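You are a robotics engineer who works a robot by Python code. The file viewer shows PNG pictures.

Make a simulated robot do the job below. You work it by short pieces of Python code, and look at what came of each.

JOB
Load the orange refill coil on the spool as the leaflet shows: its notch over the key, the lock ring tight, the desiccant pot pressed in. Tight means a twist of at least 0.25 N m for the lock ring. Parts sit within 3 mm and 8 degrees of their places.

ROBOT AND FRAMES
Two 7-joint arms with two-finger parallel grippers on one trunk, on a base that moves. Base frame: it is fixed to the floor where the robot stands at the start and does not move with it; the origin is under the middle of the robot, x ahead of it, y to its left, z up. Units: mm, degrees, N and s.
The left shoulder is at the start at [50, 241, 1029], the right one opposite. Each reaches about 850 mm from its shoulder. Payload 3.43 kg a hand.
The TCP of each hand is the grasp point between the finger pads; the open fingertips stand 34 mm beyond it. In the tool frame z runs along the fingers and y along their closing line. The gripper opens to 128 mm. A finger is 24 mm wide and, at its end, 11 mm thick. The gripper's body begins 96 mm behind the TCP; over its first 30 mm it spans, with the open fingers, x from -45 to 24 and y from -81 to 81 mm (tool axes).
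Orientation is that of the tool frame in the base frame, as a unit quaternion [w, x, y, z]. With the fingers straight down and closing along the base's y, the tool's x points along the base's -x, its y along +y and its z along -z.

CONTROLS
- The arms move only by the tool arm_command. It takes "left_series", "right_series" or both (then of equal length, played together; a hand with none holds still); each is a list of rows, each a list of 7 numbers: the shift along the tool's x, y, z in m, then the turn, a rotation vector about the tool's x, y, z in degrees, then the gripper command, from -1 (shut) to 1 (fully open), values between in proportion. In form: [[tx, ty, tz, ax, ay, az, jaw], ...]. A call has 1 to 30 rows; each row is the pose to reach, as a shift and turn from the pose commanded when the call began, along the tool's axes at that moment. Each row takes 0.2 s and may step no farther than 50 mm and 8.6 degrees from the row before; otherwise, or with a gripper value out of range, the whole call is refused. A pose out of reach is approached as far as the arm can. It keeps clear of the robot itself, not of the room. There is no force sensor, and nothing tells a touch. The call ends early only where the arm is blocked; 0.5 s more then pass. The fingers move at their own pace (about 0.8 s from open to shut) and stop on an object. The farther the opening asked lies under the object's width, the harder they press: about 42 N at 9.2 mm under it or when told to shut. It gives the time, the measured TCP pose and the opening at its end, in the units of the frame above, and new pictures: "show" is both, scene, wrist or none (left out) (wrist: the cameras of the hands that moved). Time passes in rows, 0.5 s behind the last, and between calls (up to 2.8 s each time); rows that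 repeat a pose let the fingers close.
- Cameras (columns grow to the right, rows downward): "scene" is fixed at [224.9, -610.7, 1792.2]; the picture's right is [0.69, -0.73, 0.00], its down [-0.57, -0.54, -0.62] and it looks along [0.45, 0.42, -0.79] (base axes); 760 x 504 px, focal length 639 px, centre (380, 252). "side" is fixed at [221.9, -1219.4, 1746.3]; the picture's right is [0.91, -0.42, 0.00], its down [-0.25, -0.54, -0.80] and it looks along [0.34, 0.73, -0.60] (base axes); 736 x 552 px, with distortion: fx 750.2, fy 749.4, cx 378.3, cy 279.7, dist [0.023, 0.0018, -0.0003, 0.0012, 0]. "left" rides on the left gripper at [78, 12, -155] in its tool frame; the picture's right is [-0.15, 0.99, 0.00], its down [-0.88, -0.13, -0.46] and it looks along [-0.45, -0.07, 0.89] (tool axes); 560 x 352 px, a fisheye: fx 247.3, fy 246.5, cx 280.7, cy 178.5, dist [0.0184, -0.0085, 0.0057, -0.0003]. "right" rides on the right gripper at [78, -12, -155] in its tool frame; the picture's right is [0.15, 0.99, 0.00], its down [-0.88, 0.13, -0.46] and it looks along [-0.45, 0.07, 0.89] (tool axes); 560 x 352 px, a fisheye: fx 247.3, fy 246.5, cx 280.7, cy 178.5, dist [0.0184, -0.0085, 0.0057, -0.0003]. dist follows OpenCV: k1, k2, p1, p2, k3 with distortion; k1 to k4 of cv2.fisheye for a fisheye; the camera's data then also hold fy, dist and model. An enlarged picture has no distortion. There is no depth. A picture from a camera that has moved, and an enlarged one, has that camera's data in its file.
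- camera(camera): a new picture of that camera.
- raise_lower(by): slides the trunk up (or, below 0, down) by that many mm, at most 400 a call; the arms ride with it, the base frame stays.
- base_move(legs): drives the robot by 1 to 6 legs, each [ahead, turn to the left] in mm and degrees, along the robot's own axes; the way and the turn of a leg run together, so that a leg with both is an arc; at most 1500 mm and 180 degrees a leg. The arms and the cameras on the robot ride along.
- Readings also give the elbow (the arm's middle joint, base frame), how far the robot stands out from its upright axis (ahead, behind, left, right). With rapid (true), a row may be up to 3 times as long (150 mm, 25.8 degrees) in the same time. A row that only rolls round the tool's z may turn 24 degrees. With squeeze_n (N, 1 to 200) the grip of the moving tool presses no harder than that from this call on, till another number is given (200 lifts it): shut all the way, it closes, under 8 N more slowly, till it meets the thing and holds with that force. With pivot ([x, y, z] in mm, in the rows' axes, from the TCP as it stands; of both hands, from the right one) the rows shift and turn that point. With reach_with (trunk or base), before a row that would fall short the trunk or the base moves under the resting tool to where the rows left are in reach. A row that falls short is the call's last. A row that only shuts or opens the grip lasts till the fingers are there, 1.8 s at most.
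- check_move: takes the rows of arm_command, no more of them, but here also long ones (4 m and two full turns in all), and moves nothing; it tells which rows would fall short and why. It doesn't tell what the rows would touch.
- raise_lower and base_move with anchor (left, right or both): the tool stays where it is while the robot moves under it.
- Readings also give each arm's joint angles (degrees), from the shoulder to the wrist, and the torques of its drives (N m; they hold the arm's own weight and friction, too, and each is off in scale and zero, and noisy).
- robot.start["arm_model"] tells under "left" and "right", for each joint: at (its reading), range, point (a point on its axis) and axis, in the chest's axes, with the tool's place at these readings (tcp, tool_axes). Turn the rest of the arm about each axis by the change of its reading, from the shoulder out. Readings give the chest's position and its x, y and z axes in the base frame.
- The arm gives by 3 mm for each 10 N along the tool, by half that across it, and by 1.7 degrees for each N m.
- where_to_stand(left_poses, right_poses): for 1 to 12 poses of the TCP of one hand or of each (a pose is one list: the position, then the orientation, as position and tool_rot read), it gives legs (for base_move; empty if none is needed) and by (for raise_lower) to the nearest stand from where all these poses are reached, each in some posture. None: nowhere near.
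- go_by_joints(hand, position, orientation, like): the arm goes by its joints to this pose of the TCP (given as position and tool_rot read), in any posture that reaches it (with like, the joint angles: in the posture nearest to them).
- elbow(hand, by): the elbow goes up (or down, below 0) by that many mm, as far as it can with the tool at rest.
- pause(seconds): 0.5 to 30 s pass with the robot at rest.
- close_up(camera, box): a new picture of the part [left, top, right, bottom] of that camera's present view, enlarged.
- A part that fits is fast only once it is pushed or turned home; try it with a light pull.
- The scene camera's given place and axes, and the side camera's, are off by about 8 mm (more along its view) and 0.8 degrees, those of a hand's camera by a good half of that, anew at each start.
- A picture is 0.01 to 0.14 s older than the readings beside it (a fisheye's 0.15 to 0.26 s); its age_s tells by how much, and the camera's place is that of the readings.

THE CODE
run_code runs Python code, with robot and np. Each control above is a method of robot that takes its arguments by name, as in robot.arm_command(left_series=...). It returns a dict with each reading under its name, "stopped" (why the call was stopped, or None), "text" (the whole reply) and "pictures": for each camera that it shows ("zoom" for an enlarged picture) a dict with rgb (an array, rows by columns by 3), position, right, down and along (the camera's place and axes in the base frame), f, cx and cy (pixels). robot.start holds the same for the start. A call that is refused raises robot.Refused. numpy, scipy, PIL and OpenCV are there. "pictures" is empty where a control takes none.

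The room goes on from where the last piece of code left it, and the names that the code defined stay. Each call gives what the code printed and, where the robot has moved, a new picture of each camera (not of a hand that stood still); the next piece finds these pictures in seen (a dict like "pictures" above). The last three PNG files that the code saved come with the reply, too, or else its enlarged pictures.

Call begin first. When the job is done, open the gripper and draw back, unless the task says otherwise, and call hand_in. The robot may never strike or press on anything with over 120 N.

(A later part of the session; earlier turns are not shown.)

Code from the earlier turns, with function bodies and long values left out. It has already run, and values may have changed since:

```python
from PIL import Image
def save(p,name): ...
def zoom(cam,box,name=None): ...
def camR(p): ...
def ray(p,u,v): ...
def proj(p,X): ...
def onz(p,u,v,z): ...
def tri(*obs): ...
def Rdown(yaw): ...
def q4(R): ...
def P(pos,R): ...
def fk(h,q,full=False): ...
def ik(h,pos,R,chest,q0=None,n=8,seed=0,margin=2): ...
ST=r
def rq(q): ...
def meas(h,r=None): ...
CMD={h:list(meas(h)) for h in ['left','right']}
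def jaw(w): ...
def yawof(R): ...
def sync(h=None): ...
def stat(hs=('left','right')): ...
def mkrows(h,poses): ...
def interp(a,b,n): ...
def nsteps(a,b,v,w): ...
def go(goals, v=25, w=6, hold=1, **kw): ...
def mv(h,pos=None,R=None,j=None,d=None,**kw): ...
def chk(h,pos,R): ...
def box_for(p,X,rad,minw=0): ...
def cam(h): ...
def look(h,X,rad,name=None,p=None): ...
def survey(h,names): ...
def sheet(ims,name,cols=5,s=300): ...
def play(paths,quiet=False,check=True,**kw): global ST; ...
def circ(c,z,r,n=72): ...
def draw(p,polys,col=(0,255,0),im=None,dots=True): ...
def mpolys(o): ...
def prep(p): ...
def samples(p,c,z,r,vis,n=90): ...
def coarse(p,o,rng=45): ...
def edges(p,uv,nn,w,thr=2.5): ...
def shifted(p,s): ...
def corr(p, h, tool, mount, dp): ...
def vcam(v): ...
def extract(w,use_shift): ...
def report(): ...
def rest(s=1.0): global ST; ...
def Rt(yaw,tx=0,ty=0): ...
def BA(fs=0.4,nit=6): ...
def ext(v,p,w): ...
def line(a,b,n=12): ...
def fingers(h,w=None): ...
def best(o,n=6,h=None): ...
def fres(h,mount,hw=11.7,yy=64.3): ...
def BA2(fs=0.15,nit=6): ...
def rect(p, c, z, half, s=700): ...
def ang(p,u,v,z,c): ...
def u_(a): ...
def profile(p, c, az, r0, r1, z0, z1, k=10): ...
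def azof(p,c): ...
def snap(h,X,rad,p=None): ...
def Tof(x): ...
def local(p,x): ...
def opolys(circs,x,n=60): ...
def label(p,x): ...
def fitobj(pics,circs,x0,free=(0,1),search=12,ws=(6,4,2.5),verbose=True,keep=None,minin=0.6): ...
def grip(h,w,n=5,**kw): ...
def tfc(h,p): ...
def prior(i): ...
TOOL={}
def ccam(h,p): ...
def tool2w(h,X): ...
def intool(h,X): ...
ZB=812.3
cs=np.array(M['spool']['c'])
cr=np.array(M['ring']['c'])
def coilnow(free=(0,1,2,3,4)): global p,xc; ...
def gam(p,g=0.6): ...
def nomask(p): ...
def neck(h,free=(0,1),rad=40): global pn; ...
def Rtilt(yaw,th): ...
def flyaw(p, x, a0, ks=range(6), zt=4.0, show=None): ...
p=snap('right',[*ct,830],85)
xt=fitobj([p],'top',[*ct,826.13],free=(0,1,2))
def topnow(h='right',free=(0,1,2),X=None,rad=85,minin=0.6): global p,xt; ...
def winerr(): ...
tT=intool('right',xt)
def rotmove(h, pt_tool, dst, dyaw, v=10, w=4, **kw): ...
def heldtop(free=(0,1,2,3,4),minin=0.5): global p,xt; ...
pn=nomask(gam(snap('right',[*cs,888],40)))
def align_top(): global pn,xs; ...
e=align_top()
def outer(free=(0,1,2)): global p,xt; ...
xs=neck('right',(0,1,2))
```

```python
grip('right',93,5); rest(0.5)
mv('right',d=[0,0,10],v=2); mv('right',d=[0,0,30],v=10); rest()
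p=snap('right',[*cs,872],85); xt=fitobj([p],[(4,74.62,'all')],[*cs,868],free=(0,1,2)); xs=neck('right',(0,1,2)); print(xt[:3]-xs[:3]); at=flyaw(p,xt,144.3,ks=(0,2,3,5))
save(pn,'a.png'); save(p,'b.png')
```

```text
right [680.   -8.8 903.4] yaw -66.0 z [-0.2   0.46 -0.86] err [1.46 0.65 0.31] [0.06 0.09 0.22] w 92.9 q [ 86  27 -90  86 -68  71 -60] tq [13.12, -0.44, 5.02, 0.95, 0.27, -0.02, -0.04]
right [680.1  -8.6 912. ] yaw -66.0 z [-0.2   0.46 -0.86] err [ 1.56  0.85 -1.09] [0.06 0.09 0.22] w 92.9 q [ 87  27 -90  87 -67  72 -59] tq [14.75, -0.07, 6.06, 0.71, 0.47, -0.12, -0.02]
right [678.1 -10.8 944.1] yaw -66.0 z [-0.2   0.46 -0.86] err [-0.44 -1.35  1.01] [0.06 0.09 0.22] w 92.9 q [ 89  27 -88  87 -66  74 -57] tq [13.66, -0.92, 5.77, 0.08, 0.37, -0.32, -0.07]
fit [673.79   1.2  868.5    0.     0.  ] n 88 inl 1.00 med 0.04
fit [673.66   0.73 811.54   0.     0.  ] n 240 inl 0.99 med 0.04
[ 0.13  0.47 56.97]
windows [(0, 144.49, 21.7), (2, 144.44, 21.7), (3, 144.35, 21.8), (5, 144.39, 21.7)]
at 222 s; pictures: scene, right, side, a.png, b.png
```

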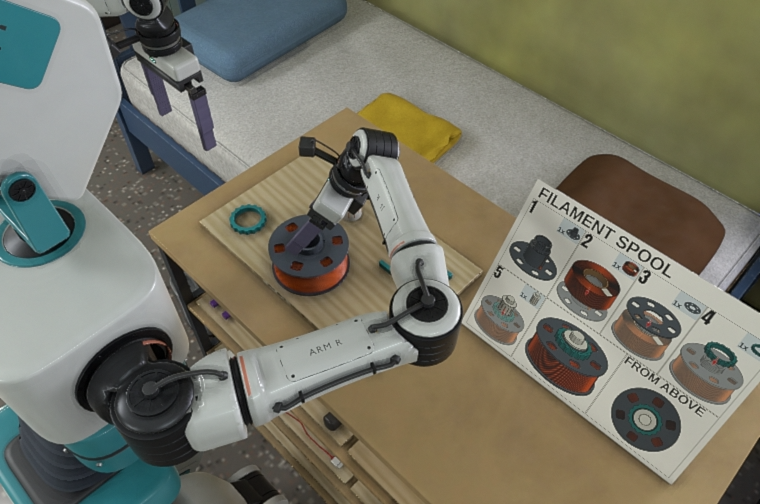

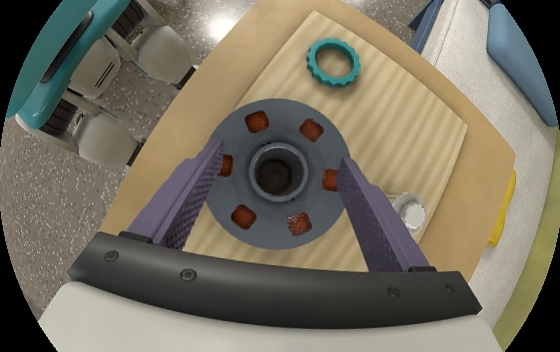

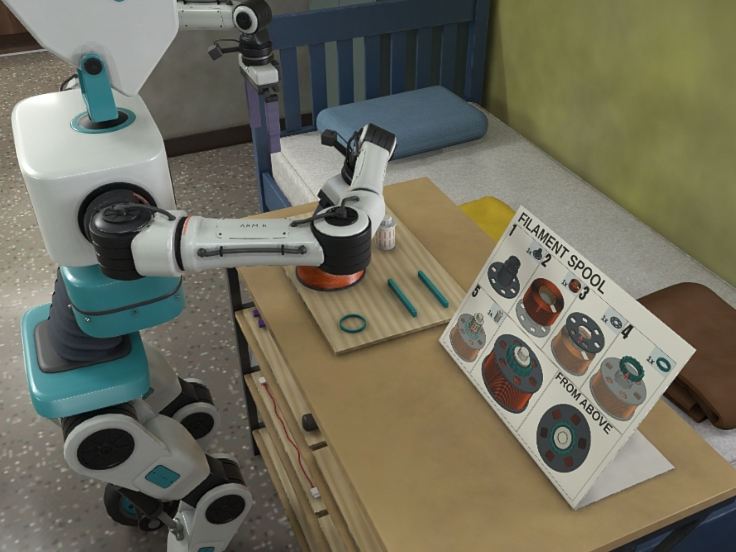

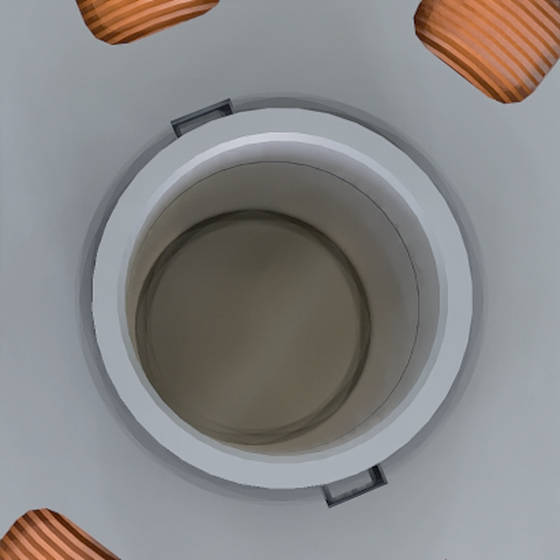

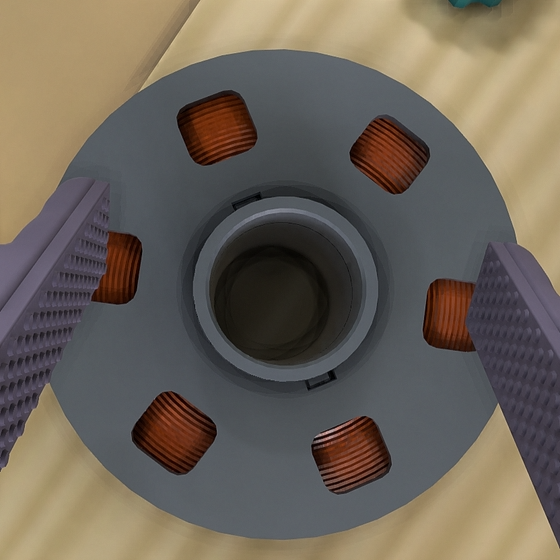

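```python
chest=np.array([224.3,0,1138.5])
for yaw in [60,75,90]:
    R=Rtilt(yaw,-70)
    for back in [0,70]:
        pos=np.r_[cs,841]-28*u_(yaw)-34*R.apply([0,0,1])-back*u_(yaw)+[0,0,back*0.3]
        o=ik('right',pos,R,chest,[89,27,-88,87,-66,74,-100],n=4)
        print(yaw,back,pos,[(round(e,1),q.round().tolist()) for e,q in o[:3]], fk('right',o[0][1],True)[2][3]+chest)
mv('right',[660,-200,1010],Rdown(0),j=1.0)
```

```text
60 0 [644.68 -51.6  852.63] [(0.0, [44.0, 60.0, -81.0, 122.0, -162.0, 8.0, -143.0]), (78.0, [95.0, -21.0, 145.0, 111.0, -53.0, -111.0, -167.0]), (78.0, [95.0, -21.0, 145.0, 111.0, -53.0, -111.0, -167.0])] [ 396.69 -498.53 1014.99]
60 70 [ 609.68 -112.23  873.63] [(0.0, [44.0, 75.0, -83.0, 129.0, -162.0, -0.0, -142.0]), (33.3, [101.0, -21.0, 145.0, 124.0, -56.0, -113.0, -170.0]), (53.9, [168.0, 109.0, 145.0, 133.0, -154.0, -1.0, -166.0])] [ 344.64 -535.6  1068.97]
75 0 [659.14 -57.59 852.63] [(0.0, [97.0, 45.0, -142.0, 109.0, -120.0, -27.0, -167.0]), (43.0, [97.0, -21.0, 145.0, 101.0, -63.0, -107.0, -164.0]), (43.0, [97.0, -21.0, 145.0, 101.0, -63.0, -107.0, -164.0])] [ 501.95 -451.98 1152.44]
75 70 [ 641.02 -125.21  873.63] [(0.0, [102.0, -20.0, 143.0, 112.0, -67.0, -110.0, -170.0]), (0.0, [101.0, -21.0, 142.0, 112.0, -66.0, -111.0, -170.0]), (0.1, [102.0, 61.0, -143.0, 112.0, -149.0, -28.0, -144.0])] [ 566.02 -144.09 1182.27]
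90 0 [674.66 -59.64 852.63] [(0.0, [96.0, 39.0, -141.0, 92.0, -150.0, -43.0, -139.0]), (12.8, [97.0, -21.0, 145.0, 89.0, -73.0, -104.0, -161.0]), (12.8, [97.0, -21.0, 145.0, 89.0, -73.0, -104.0, -161.0])] [ 524.78 -424.35 1151.32]
90 70 [ 674.66 -129.64  873.63] [(0.0, [101.0, -13.0, 144.0, 92.0, -82.0, -106.0, -164.0]), (0.0, [101.0, 48.0, -143.0, 92.0, -160.0, -50.0, -132.0]), (0.0, [102.0, -12.0, 145.0, 92.0, -82.0, -105.0, -164.0])] [ 576.07 -182.88 1183.02]
right [ 659.9 -199.2 1009.4] yaw 0.0 z [ 0.  0. -1.] err [-0.1  0.8 -0.6] [ 0.23 -0.23 -0.  ] w 127.9 q [ 102   45  -86  105  -79  100 -119] tq [12.0, -0.88, 5.35, -0.49, 0.03, 0.04, -0.01]
at 225 s; pictures: scene, right, side
```

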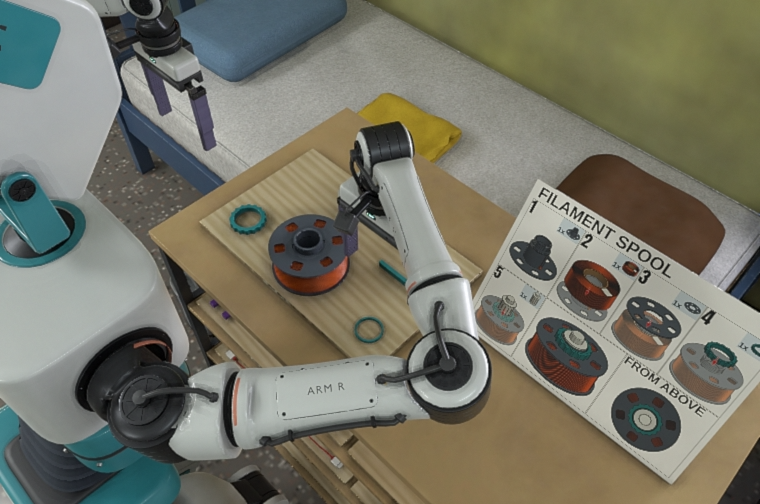

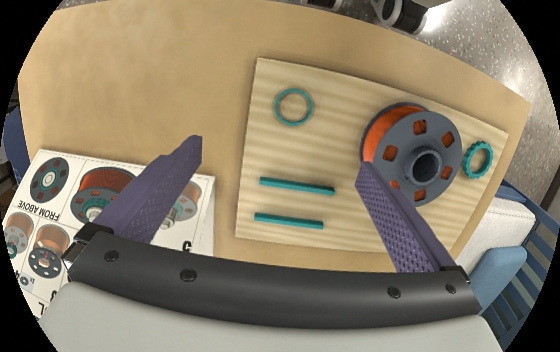

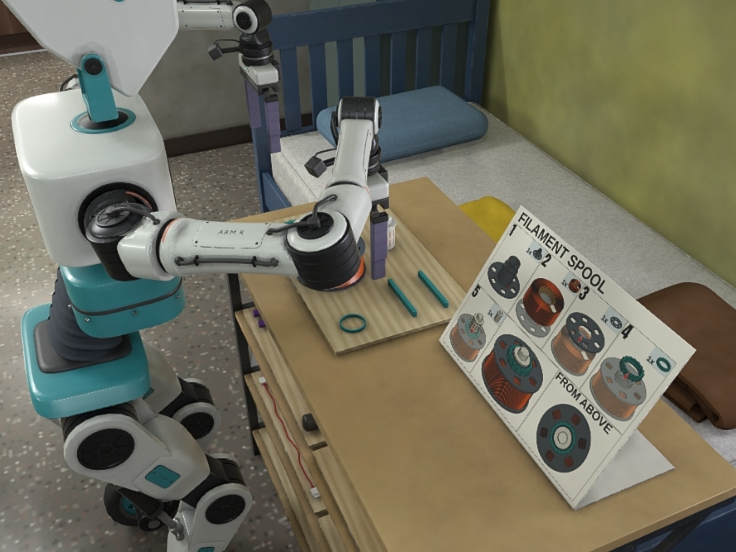

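```python
def sidepose(yaw,tilt,s,zc=848,c=None):
    R=Rtilt(yaw,-tilt); c=cs if c is None else c
    corner=np.r_[c[:2],zc]-s*u_(yaw)
    return corner-R.apply([11.6,0,34]),R
for yaw,tilt in [(20,60),(30,60),(40,60),(50,60),(60,60),(40,55)]:
    a,R=sidepose(yaw,tilt,85,880); b,_=sidepose(yaw,tilt,28)
    q=np.array(ST['right_joint angles']); log=[]
    for seg in [(CMD['right'],(a,R)),((a,R),(b,R))]:
        for pp,RR in interp(seg[0],seg[1],8):
            e,q=ik('right',pp,RR,chest,q,n=1)[0]
        log.append((round(e,1),q.round().tolist()))
    c=robot.check_move(right_series=mkrows('right',[(a,R,1),(b,R,1)]))
    print(yaw,tilt,b,log,fk('right',q,True)[2][[3,5]]+chest,c['text'])
```

```text
20 60 [626.13 -17.35 875.05] [(29.0, [103.0, -1.0, -134.0, 142.0, -162.0, 99.0, -39.0]), (2.7, [116.0, -11.0, -145.0, 136.0, -162.0, 82.0, -24.0])] [[ 553.98 -173.3  1255.21]
 [ 433.36  -84.48  994.49]] right hand would fall short: row 1, 2 (row 1: joint 4 at its end (1 is at the shoulder); short by 85.0 mm and 26.0 degrees; another posture of the arm reaches the last pose; with reach_with the robot looks for a place from which the rows are in reach)
30 60 [629.93 -25.51 875.05] [(54.0, [123.0, -15.0, -145.0, 142.0, -162.0, 81.0, -21.0]), (40.2, [123.0, -13.0, -145.0, 137.0, -162.0, 75.0, -25.0])] [[ 535.61 -162.12 1286.53]
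 [ 438.3   -85.69 1012.49]] right hand would fall short: row 1, 2 (row 1: joint 4 at its end (1 is at the shoulder); short by 80.0 mm and 27.0 degrees; another posture of the arm reaches the last pose; with reach_with the robot looks for a place from which the rows are in reach)
40 60 [635.09 -32.88 875.05] [(34.1, [12.0, 48.0, -44.0, 142.0, -162.0, 52.0, -149.0]), (5.0, [3.0, 26.0, -34.0, 137.0, -162.0, 61.0, -170.0])] [[ 305.23 -369.28  857.27]
 [ 482.27 -168.57  994.31]] right hand would fall short: row 1, 2 (row 1: joint 4 at its end (1 is at the shoulder); short by 68.0 mm and 27.0 degrees; another posture of the arm reaches the last pose; with reach_with the robot looks for a place from which the rows are in reach)
50 60 [641.46 -39.25 875.05] [(6.5, [60.0, 69.0, -90.0, 142.0, -162.0, 32.0, -128.0]), (0.1, [49.0, 55.0, -80.0, 133.0, -162.0, 38.0, -134.0])] [[ 423.26 -482.98 1012.78]
 [ 510.05 -195.77  993.1 ]] right hand would fall short: row 1 (row 1: joint 4 at its end (1 is at the shoulder); short by 38.0 mm and 18.0 degrees; another posture of the arm reaches the last pose; with reach_with the robot looks for a place from which the rows are in reach)
60 60 [648.83 -44.41 875.05] [(0.1, [69.0, 72.0, -94.0, 135.0, -128.0, 19.0, -162.0]), (0.1, [61.0, 58.0, -89.0, 127.0, -141.0, 23.0, -152.0])] [[ 432.46 -493.56 1050.45]
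 [ 546.57 -221.36  993.06]] every row is in reach
40 55 [636.97 -31.31 877.  ] [(33.8, [60.0, 56.0, -87.0, 142.0, -162.0, 53.0, -120.0]), (0.5, [11.0, 28.0, -40.0, 137.0, -162.0, 69.0, -163.0])] [[ 344.44 -376.08  867.69]
 [ 489.23 -155.93 1012.53]] right hand would fall short: row 1, 2 (row 1: joint 4 at its end (1 is at the shoulder); short by 56.0 mm and 21.0 degrees; another posture of the arm reaches the last pose; with reach_with the robot looks for a place from which the rows are in reach)
at 225 s; pictures: scene, side
```

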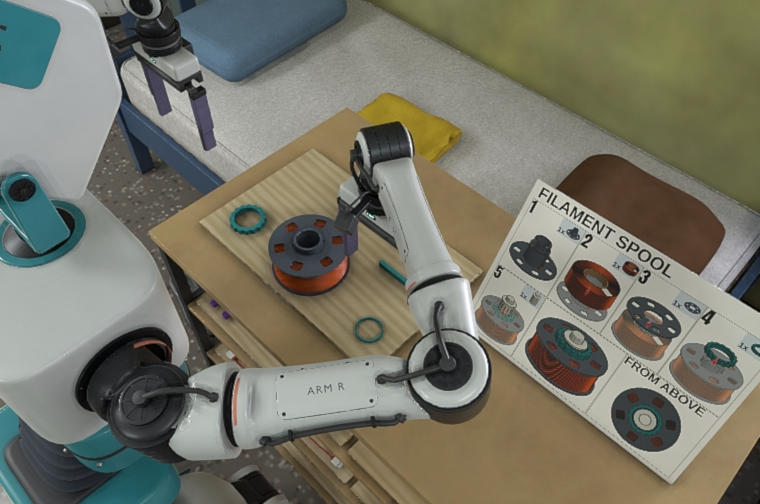

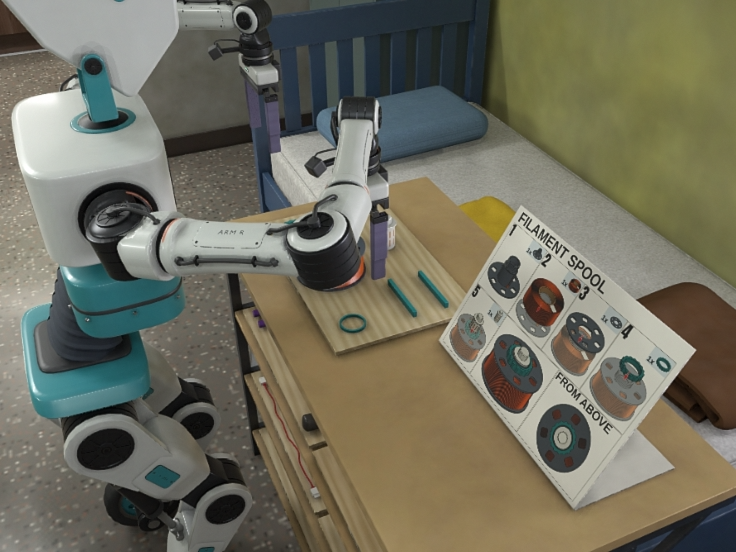

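```python
a,RS_=sidepose(60,60,85,880)
mv('right',a+[0,-30,40],RS_,v=15,w=4)
a2,_=sidepose(60,60,70,850)
mv('right',a,v=10); mv('right',a2,v=6)
YR=80
mv('left',[cr[0],cr[1],930],YR,j=jaw(95)); rest()
p=snap('left',[*cr,820],48); xr=fitobj([p],'ring',[*cr,ZB]); print(intool('left',xr))
Image.fromarray(draw(p,opolys('ring',xr))).save('a.png')
q=snap('right',[*cs,860],90); Image.fromarray(draw(q,opolys('top',[*cs,868.2])+opolys('neck',[*cs,ZB])+fingers('right'))).save('b.png')
```

```text
right [ 619.9 -122.7  947.5] yaw 60.0 z [ 0.43  0.75 -0.5 ] err [-0.43  1.08  0.45] [ 0.14  0.08 -0.04] w 127.9 q [ 122   73 -142  137 -107    9 -172] tq [6.85, -3.62, 4.81, 1.38, -0.16, -0.76, 0.02]
right [622.2 -93.  908.6] yaw 60.0 z [ 0.43  0.75 -0.5 ] err [1.87 0.78 1.55] [0.09 0.05 0.05] w 127.9 q [  89   70 -115  135 -141   14 -145] tq [8.09, 0.21, 4.35, 2.32, -0.14, -0.78, -0.12]
right [628.4 -81.  876.6] yaw 60.2 z [ 0.43  0.75 -0.5 ] err [ 0.57 -0.21 -0.45] [0.07 0.16 0.21] w 127.9 q [  77   66 -108  131 -151   15 -140] tq [8.01, 1.57, 4.96, 2.85, -0.29, -0.62, 0.02]
left [660.2 173.7 928.5] yaw 80.0 z [ 0.  0. -1.] err [ 0.78  1.1  -1.5 ] [ 0.15 -0.18  0.02] w 95.0 q [ 114   40 -115  108  104  -76  143] tq [10.75, 0.06, 4.57, -2.6, 0.13, 0.04, 0.08]
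fit [659.92 174.06 812.3    0.     0.  ] n 114 inl 1.00 med 0.06
[  1.19  -0.48 115.81]
at 237 s; pictures: scene, right, left, side, a.png, b.png
```

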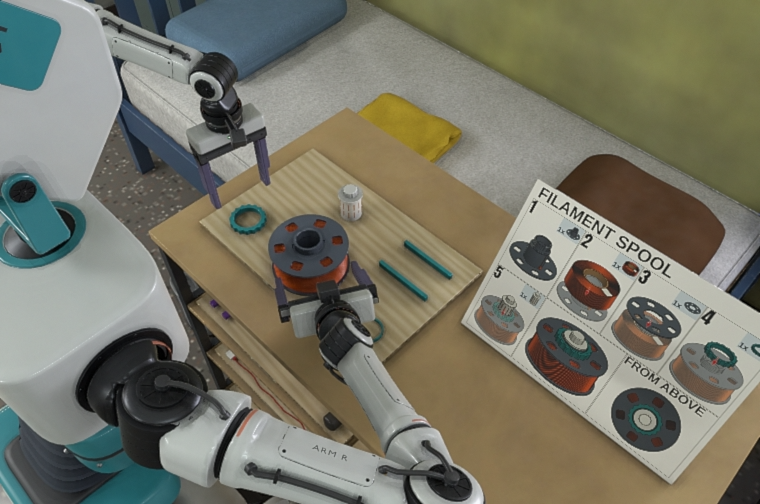

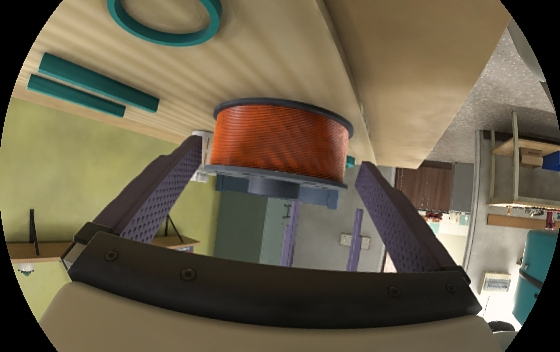

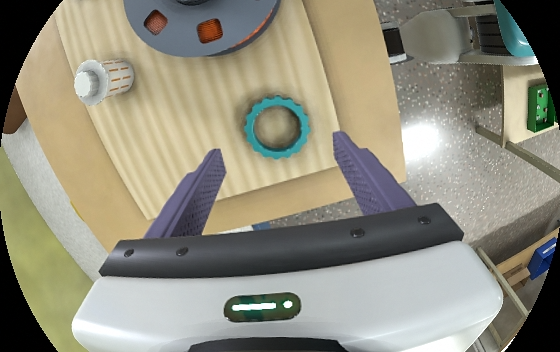

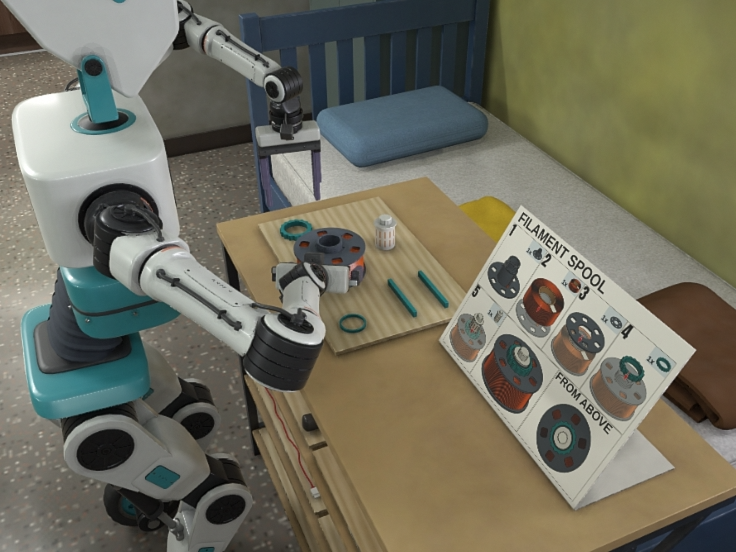

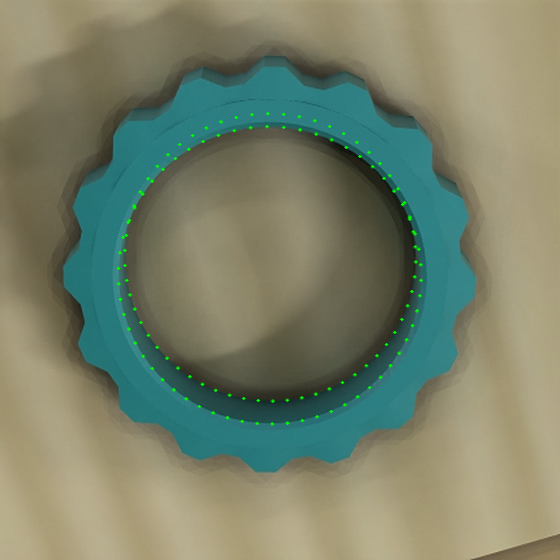

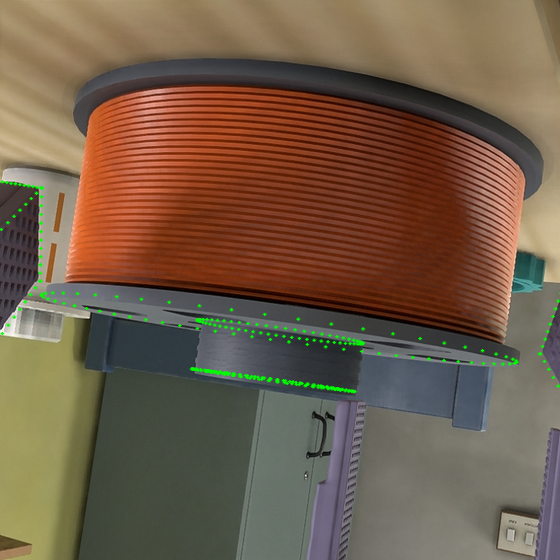

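```python
def ringnow(X=None,free=(0,1,2),minin=0.6,search=10):
    global p,xr
    X=xr if X is None else X
    p=snap('left',[X[0],X[1],X[2]+7],48); xr=fitobj([p],'ring',X,free=free,minin=minin,search=search); t=intool('left',xr); print('in tool',t,'w',ST['left_grip_width'],'tool-cmd',TOOL['left'][0]-CMD['left'][0]); return t
t=intool('left',xr)
mv('left',d=CMD['left'][1].apply([t[0],t[1],t[2]-54]),v=12); rest(); t=ringnow()
mv('left',d=CMD['left'][1].apply([t[0],t[1],t[2]-36.8]),v=4); rest(); t=ringnow()
Image.fromarray(draw(p,opolys('ring',xr)+fingers('left'))).save('a.png')
```

```text
left [658.9 171.9 867.7] yaw 79.9 z [ 0.  0. -1.] err [-0.78  0.55 -0.49] [ 0.15 -0.18 -0.14] w 95.0 q [ 107   38 -118  108   98  -69  145] tq [11.57, -0.28, 4.35, -2.48, 0.29, 0.05, 0.06]
fit [659.44 174.39 812.12   0.     0.  ] n 116 inl 0.99 med 0.02
in tool [-1.17 -0.35 55.57] w 95.0 tool-cmd [-1.    1.82 -0.51]
left [660.8 172.9 849.9] yaw 79.9 z [ 0.  0. -1.] err [0.57 0.47 0.48] [ 0.15 -0.18 -0.14] w 95.0 q [ 105   38 -119  107   96  -68  145] tq [11.32, -0.08, 4.47, -2.01, 0.24, -0.01, 0.05]
fit [659.6  173.87 812.32   0.     0.  ] n 116 inl 1.00 med 0.02
in tool [ 0.23  0.34 37.26] w 95.0 tool-cmd [-0.41  1.61  0.16]
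at 242 s; pictures: scene, left, side, a.png
```

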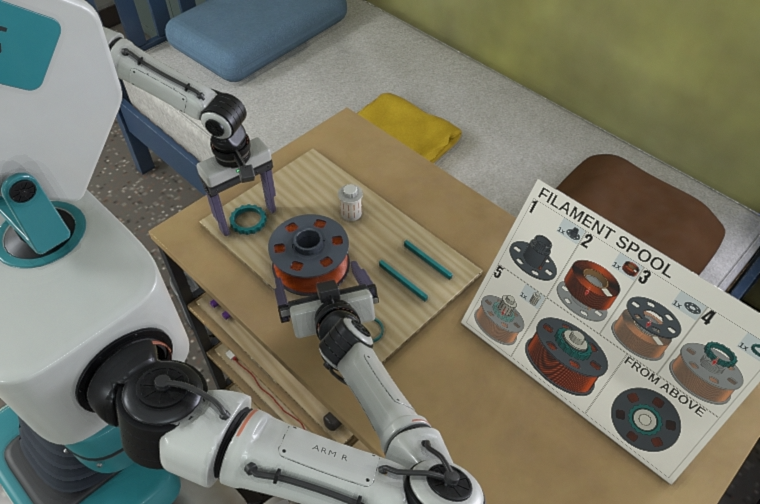

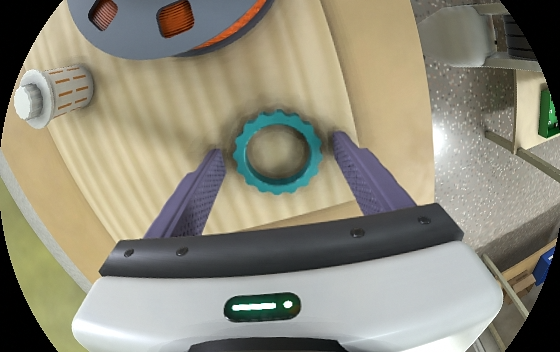

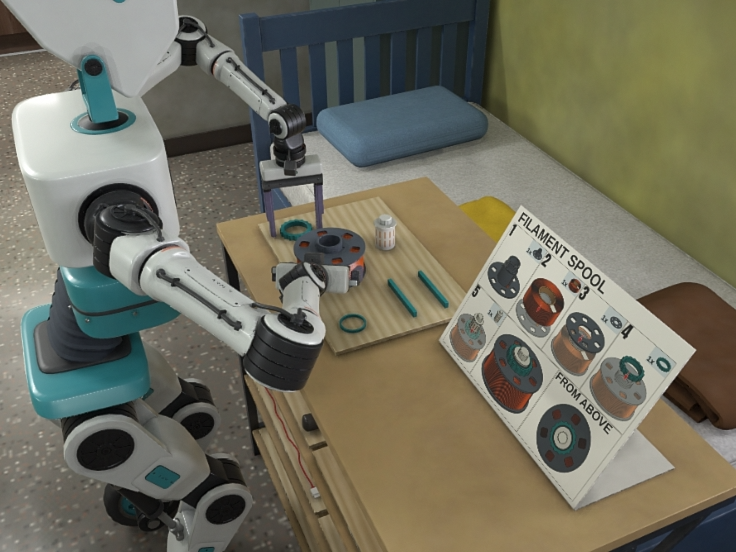

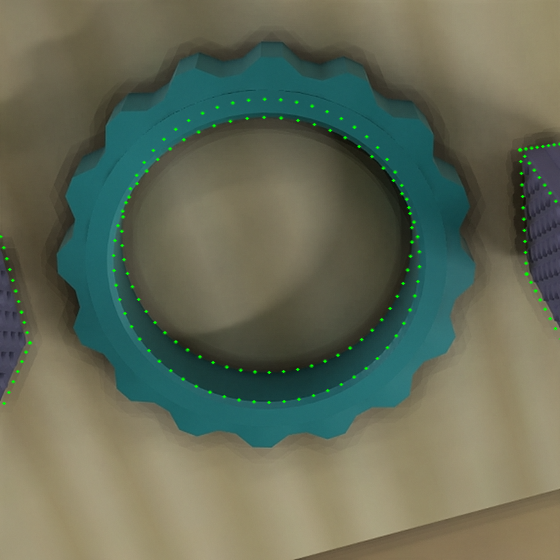

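```python
grip('left',0,7,squeeze_n=20); rest(); tR=ringnow()
def heldring(free=(0,1,2),minin=0.5):
    f=cam('left'); ccam('left',f); X=tool2w('left',tR); return ringnow(X,free=free,minin=minin,search=0)
mv('left',d=[0,0,10],v=3); mv('left',d=[0,0,78],v=12); rest(0.5); tR=heldring((0,1,2,3,4))
mv('left',np.r_[cs,900]-CMD['left'][1].apply(tR)+[0.5,-1,0.5],v=15); rest(); heldring()
pn=nomask(gam(snap('left',[*cs,892],44))); 
Image.fromarray(draw(pn,opolys('neck',[*cs,ZB])+opolys('ring',xr))).save('a.png')
q=snap('right',[*cs,890],55); Image.fromarray(draw(q,opolys('ring',xr)+opolys('neck',[*cs,ZB]))[::-1,::-1]).save('b.png')
```

```text
left [658.4 174.3 848.9] yaw 80.3 z [ 0.  0. -1.] err [-1.83  1.87 -0.52] [ 0.06 -0.25  0.34] w 72.7 q [ 105   38 -119  108   96  -68  146] tq [11.21, 0.18, 4.5, -1.65, 0.21, -0.03, 0.06]
fit [659.   173.52 812.08   0.     0.  ] n 116 inl 1.00 med 0.02
in tool [ 0.77  0.03 36.97] w 72.7 tool-cmd [-1.29  1.79 -0.37]
left [660.4 172.5 858.3] yaw 80.3 z [ 0.  0. -1.] err [ 0.17  0.07 -1.12] [ 0.06 -0.25  0.34] w 72.7 q [ 106   38 -119  108   96  -69  145] tq [11.62, 0.43, 4.98, -1.58, 0.3, -0.05, 0.04]
left [657.8 173.3 938.6] yaw 79.9 z [ 0.  0. -1.] err [-2.43  0.87  1.18] [ 0.24 -0.1  -0.14] w 72.7 q [ 114   40 -114  108  105  -78  143] tq [10.9, -0.47, 4.8, -3.49, 0.24, -0.04, 0.08]
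fit [660.09 173.01 901.08   0.35   0.14] n 116 inl 1.00 med 0.01
in tool [ 0.73 -0.04 37.17] w 72.7 tool-cmd [-0.08  1.1   0.83]
left [674.3  -0.7 935.4] yaw 79.8 z [ 0.  0. -1.] err [-0.95 -0.74 -2.27] [ 0.06 -0.25 -0.23] w 72.7 q [ 109   10 -108   88  110  -77  153] tq [13.31, 2.69, 4.94, -3.06, 0.21, 0.09, 0.01]
fit [673.81  -0.69 898.63   0.     0.  ] n 116 inl 0.99 med 0.02
in tool [ 0.67 -0.04 37.29] w 72.7 tool-cmd [-1.59 -0.05 -1.74]
at 254 s; pictures: scene, left, side, a.png, b.png
```

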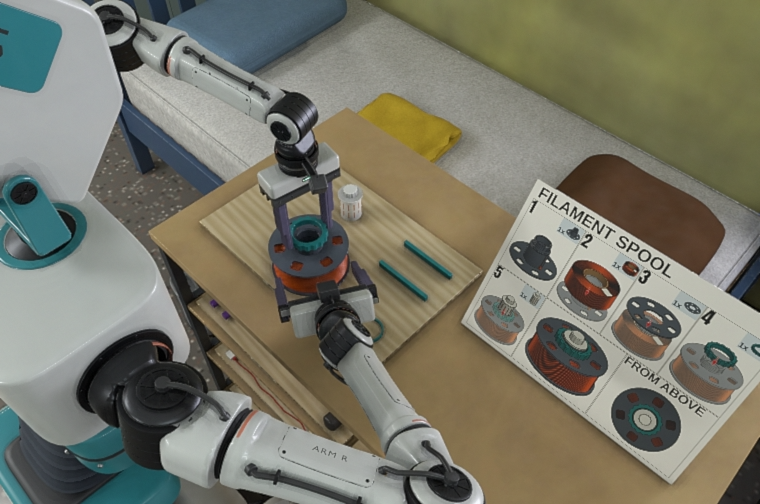

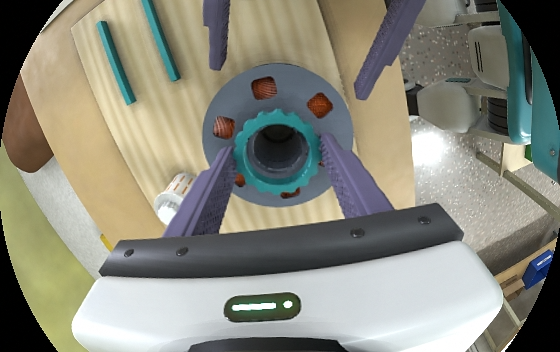

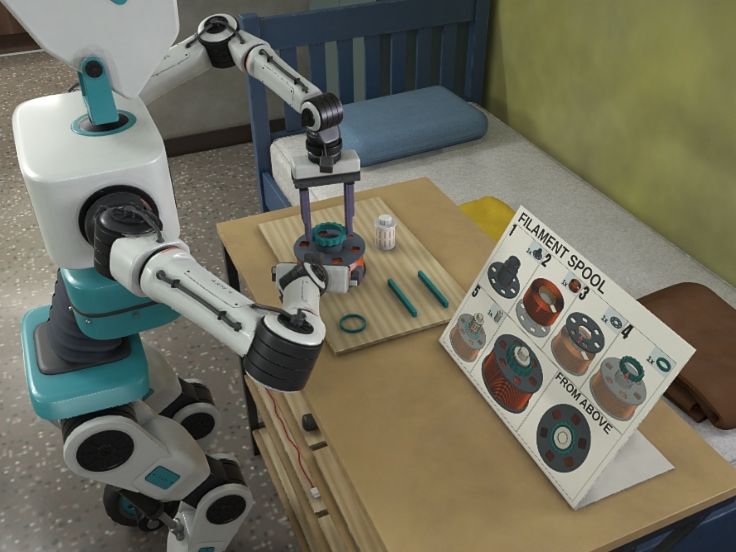

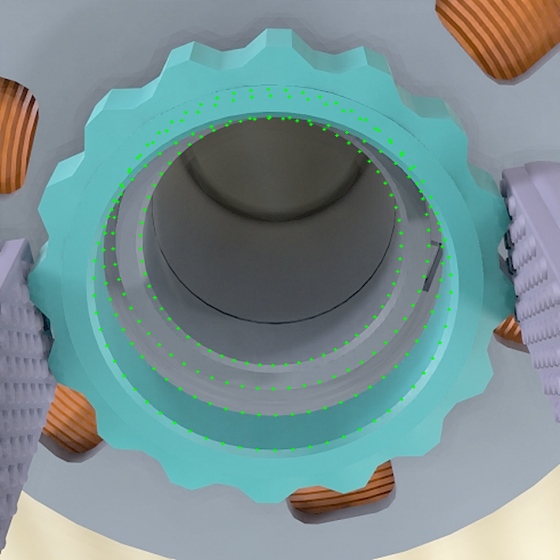

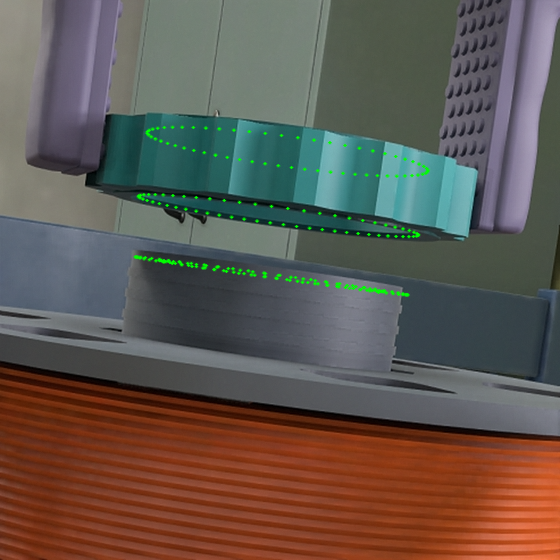

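```python
off=np.array([0.8,0,0])
a3,_=sidepose(60,60,68,836); b3,_=sidepose(60,60,43,836)
mv('right',a3-off,v=5); mv('right',b3-off,v=3); rest()
cam_r=cam('right'); ccam('right',cam_r); print('right tool-cmd',TOOL['right'][0]-CMD['right'][0])
pl=snap('left',[*cs,860],100)
Image.fromarray(draw(pl,opolys('top',[*cs,868.2])+fingers('right'))).save('a.png')
def flange_left(rad=85):
    global pf
    pf=snap('left',[*cs,872],rad); x=fitobj([pf],[(4,74.62,'all')],[*cs,868.2],free=(0,1),search=8); return x
xt=flange_left(); print(flyaw(pf,xt,144.4))
```

```text
right [628.  -78.9 863. ] yaw 60.0 z [ 0.43  0.75 -0.5 ] err [-0.03  0.15 -0.05] [0.09 0.05 0.05] w 127.9 q [  70   65 -103  129 -152   15 -142] tq [8.63, 1.14, 4.47, 3.13, -0.14, -0.71, -0.07]
right [639.6 -56.4 861.5] yaw 60.2 z [ 0.43  0.75 -0.5 ] err [-0.93  1.   -1.55] [0.07 0.16 0.21] w 127.9 q [  68   60 -100  127 -152   18 -140] tq [8.49, 1.18, 4.91, 3.04, -0.26, -0.63, -0.02]
right tool-cmd [ 0.33 -0.19 -1.02]
fit [674.82   1.07 868.2    0.     0.  ] n 91 inl 0.54 med 0.23
Traceback (most recent call last):
  File "code55", line 11, in <module>
    xt=flange_left(); print(flyaw(pf,xt,144.4))
  File "code55", line 10, in flange_left
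    pf=snap('left',[*cs,872],rad); x=fitobj([pf],[(4,74.62,'all')],[*cs,868.2],free=(0,1),search=8); return x
                                     ~~~~~~^^^^^^^^^^^^^^^^^^^^^^^^^^^^^^^^^^^^^^^^^^^^^^^^^^^^^^^^
  File "code30", line 30, in fitobj
    Image.fromarray(draw(pics[0],opolys(circs,x))).save('bad.png'); raise RuntimeError('bad fit')
                                                                    ^^^^^^^^^^^^^^^^^^^^^^^^^^^^^
RuntimeError: bad fit
at 258 s; pictures: scene, right, side, a.png, bad.png
```

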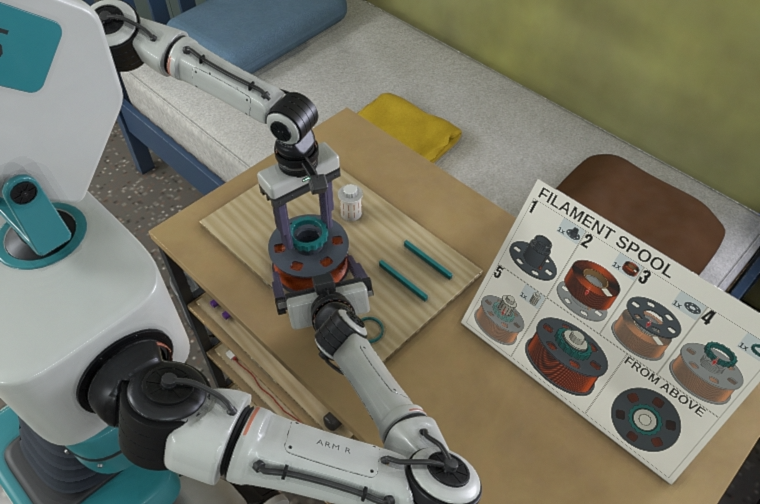

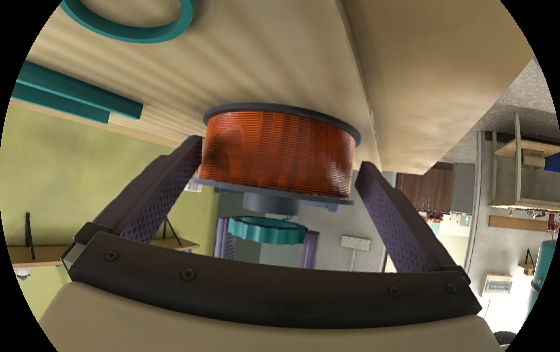

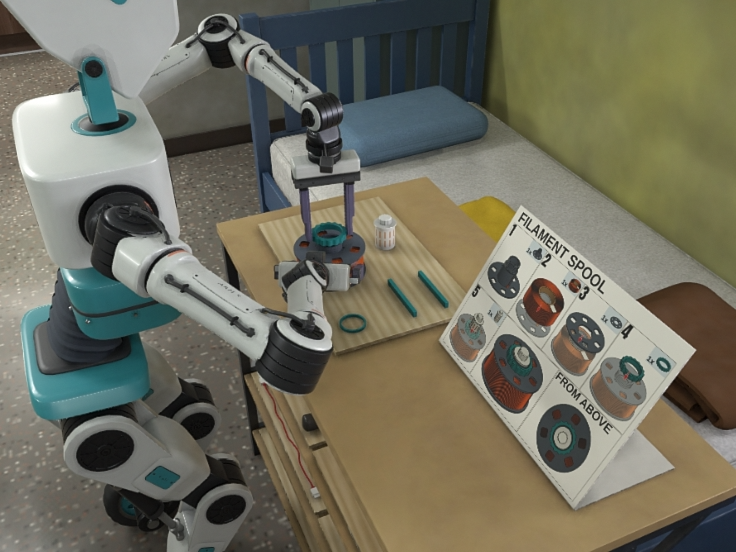

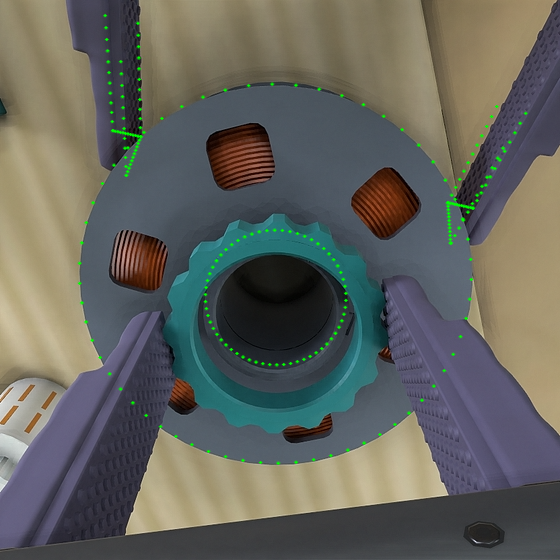

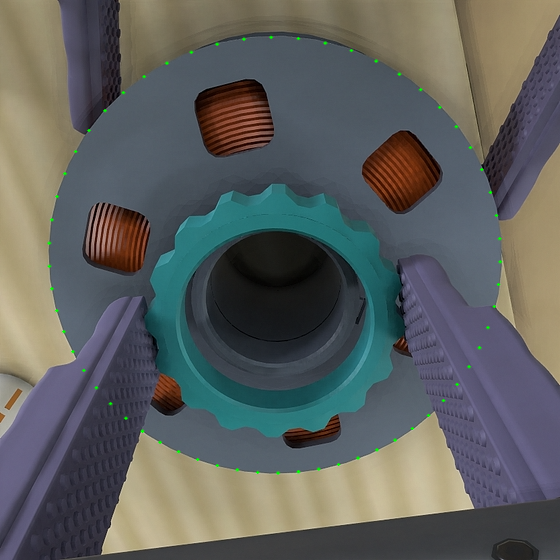

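```python
def flange_left(rad=85):
    global pf
    pf=snap('left',[*cs,872],rad); x=fitobj([pf],[(4,74.62,'all')],[*cs,868.2],free=(0,1,2),search=8); return x
xt=flange_left(); print(flyaw(pf,xt,144.4,ks=(0,1,2,3)))
grip('right',112,6,squeeze_n=25); rest(); stat()
xt=flange_left(); print(flyaw(pf,xt,144.4,ks=(0,1,2,3)))
def align_ring():
    global pn,xs
    heldring()
    pn=nomask(gam(snap('left',[*cs,890],36)))
    def keep(p,uv,z,r):
        # only points seen through the ring's bore
        k=np.ones(len(uv),bool)
        for zz in (0,13.7):
            X=np.array([onz(p,u,v,xr[2]+zz) for u,v in uv]); k&=np.hypot(*(X[:,:2]-xr[:2]).T)<26.2
        return k
    xs=fitobj([pn],[(75.6,21.84,'all')],[xt[0],xt[1],xt[2]-56.3],free=(0,1,2),search=0,ws=(8,5,3),keep=keep,minin=0.4)
    print('ring-neck',xr[:3]-xs[:3]); Image.fromarray(draw(pn,opolys('neck',xs)+opolys('ring',xr))).save('a.png')
align_ring(); print('ring-flange',xr[:3]-xt[:3])
```

```text
fit [674.53   0.87 868.9    0.     0.  ] n 91 inl 0.93 med 0.05
windows [(1, 144.97, 20.7), (2, 144.39, 21.9), (3, 144.55, 21.8)]
144.63666666666668
right [641.7 -57.3 860.7] yaw 60.0 z [ 0.43  0.75 -0.5 ] err [ 1.17  0.1  -2.35] [ 0.  0. -0.] w 121.9 q [  68   60 -100  127 -152   18 -140] tq [9.17, 1.07, 5.61, 3.12, -0.3, -0.77, 0.0]
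left [674.3  -0.7 935.6] yaw 79.8 z [ 0.  0. -1.] err [-0.95 -0.74 -2.07] [ 0.06 -0.25 -0.23] w 72.7 q [ 109   10 -108   88  110  -77  153] tq [12.94, 2.22, 4.47, -3.46, 0.25, 0.03, 0.08]
right [641.7 -57.3 860.7] yaw 60.0 z [ 0.43  0.75 -0.5 ] err [ 1.17  0.1  -2.35] [ 0.  0. -0.] w 121.9 q [  68   60 -100  127 -152   18 -140] tq [9.06, 1.09, 5.19, 3.1, -0.31, -0.78, -0.04]
fit [674.92   1.79 868.86   0.     0.  ] n 87 inl 0.93 med 0.04
windows [(1, 144.9, 20.7), (2, 144.31, 21.8), (3, 144.42, 21.8)]
144.54333333333332
fit [673.72  -0.8  898.65   0.     0.  ] n 116 inl 1.00 med 0.02
in tool [ 0.69 -0.04 37.29] w 72.7 tool-cmd [-1.68 -0.14 -1.74]
fit [674.86   1.73 812.28   0.     0.  ] n 111 inl 1.00 med 0.02
ring-neck [-1.14 -2.54 86.37]
ring-flange [-1.2  -2.6  29.79]
at 261 s; pictures: scene, right, side, a.png
```

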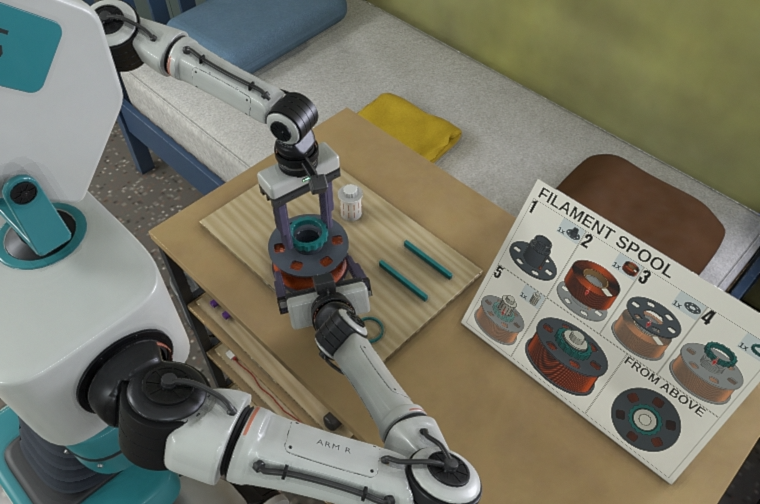

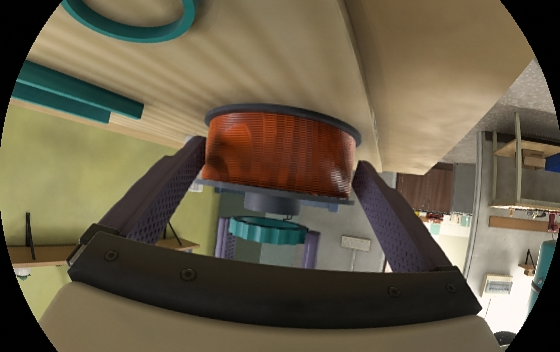

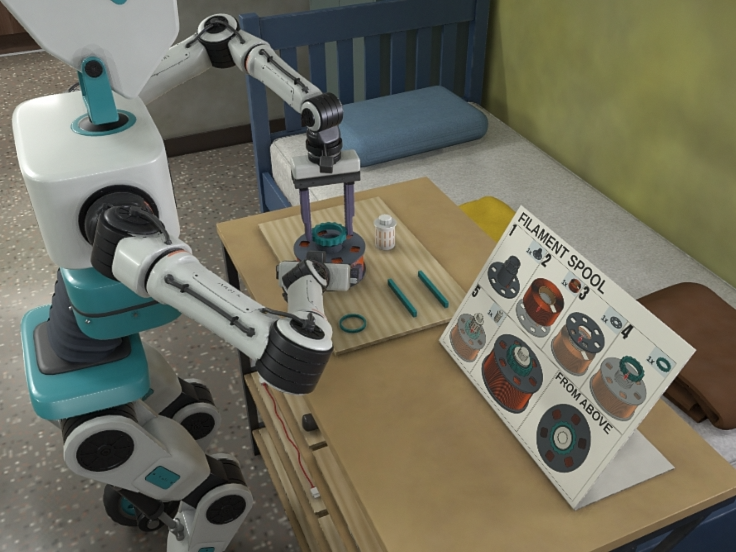

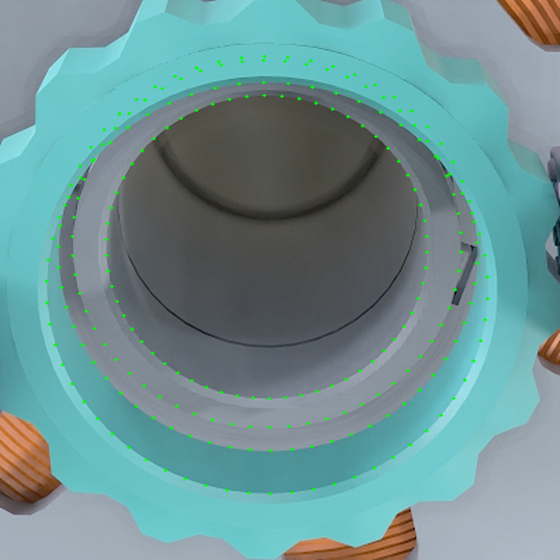

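```python
cs=xs[:2].copy()
mv('left',d=[1.15,2.55,-7],v=2); rest(); xt=flange_left(); align_ring()
def sideview(name='b.png',rad=50):
    global qs
    qs=snap('right',[*cs,885],rad); Image.fromarray(qs['rgb'][::-1,::-1]).save(name); return qs
sideview()
```

```text
left [675.4   2.6 929.2] yaw 79.8 z [ 0.01  0.   -1.  ] err [-1.    0.01 -1.47] [ 0.22 -0.26 -0.23] w 72.7 q [ 109   10 -109   88  110  -76  152] tq [13.01, 1.88, 4.75, -3.38, 0.25, 0.05, 0.12]
fit [675.28   2.47 868.52   0.     0.  ] n 91 inl 0.91 med 0.04
fit [675.81   2.21 892.37   0.     0.  ] n 115 inl 0.99 med 0.02
in tool [ 0.75 -0.03 37.11] w 72.7 tool-cmd [-0.71  0.3  -1.19]
fit [675.2    2.33 811.97   0.     0.  ] n 81 inl 1.00 med 0.01
ring-neck [ 0.61 -0.13 80.4 ]
at 263 s; pictures: scene, left, side, a.png, b.png
```

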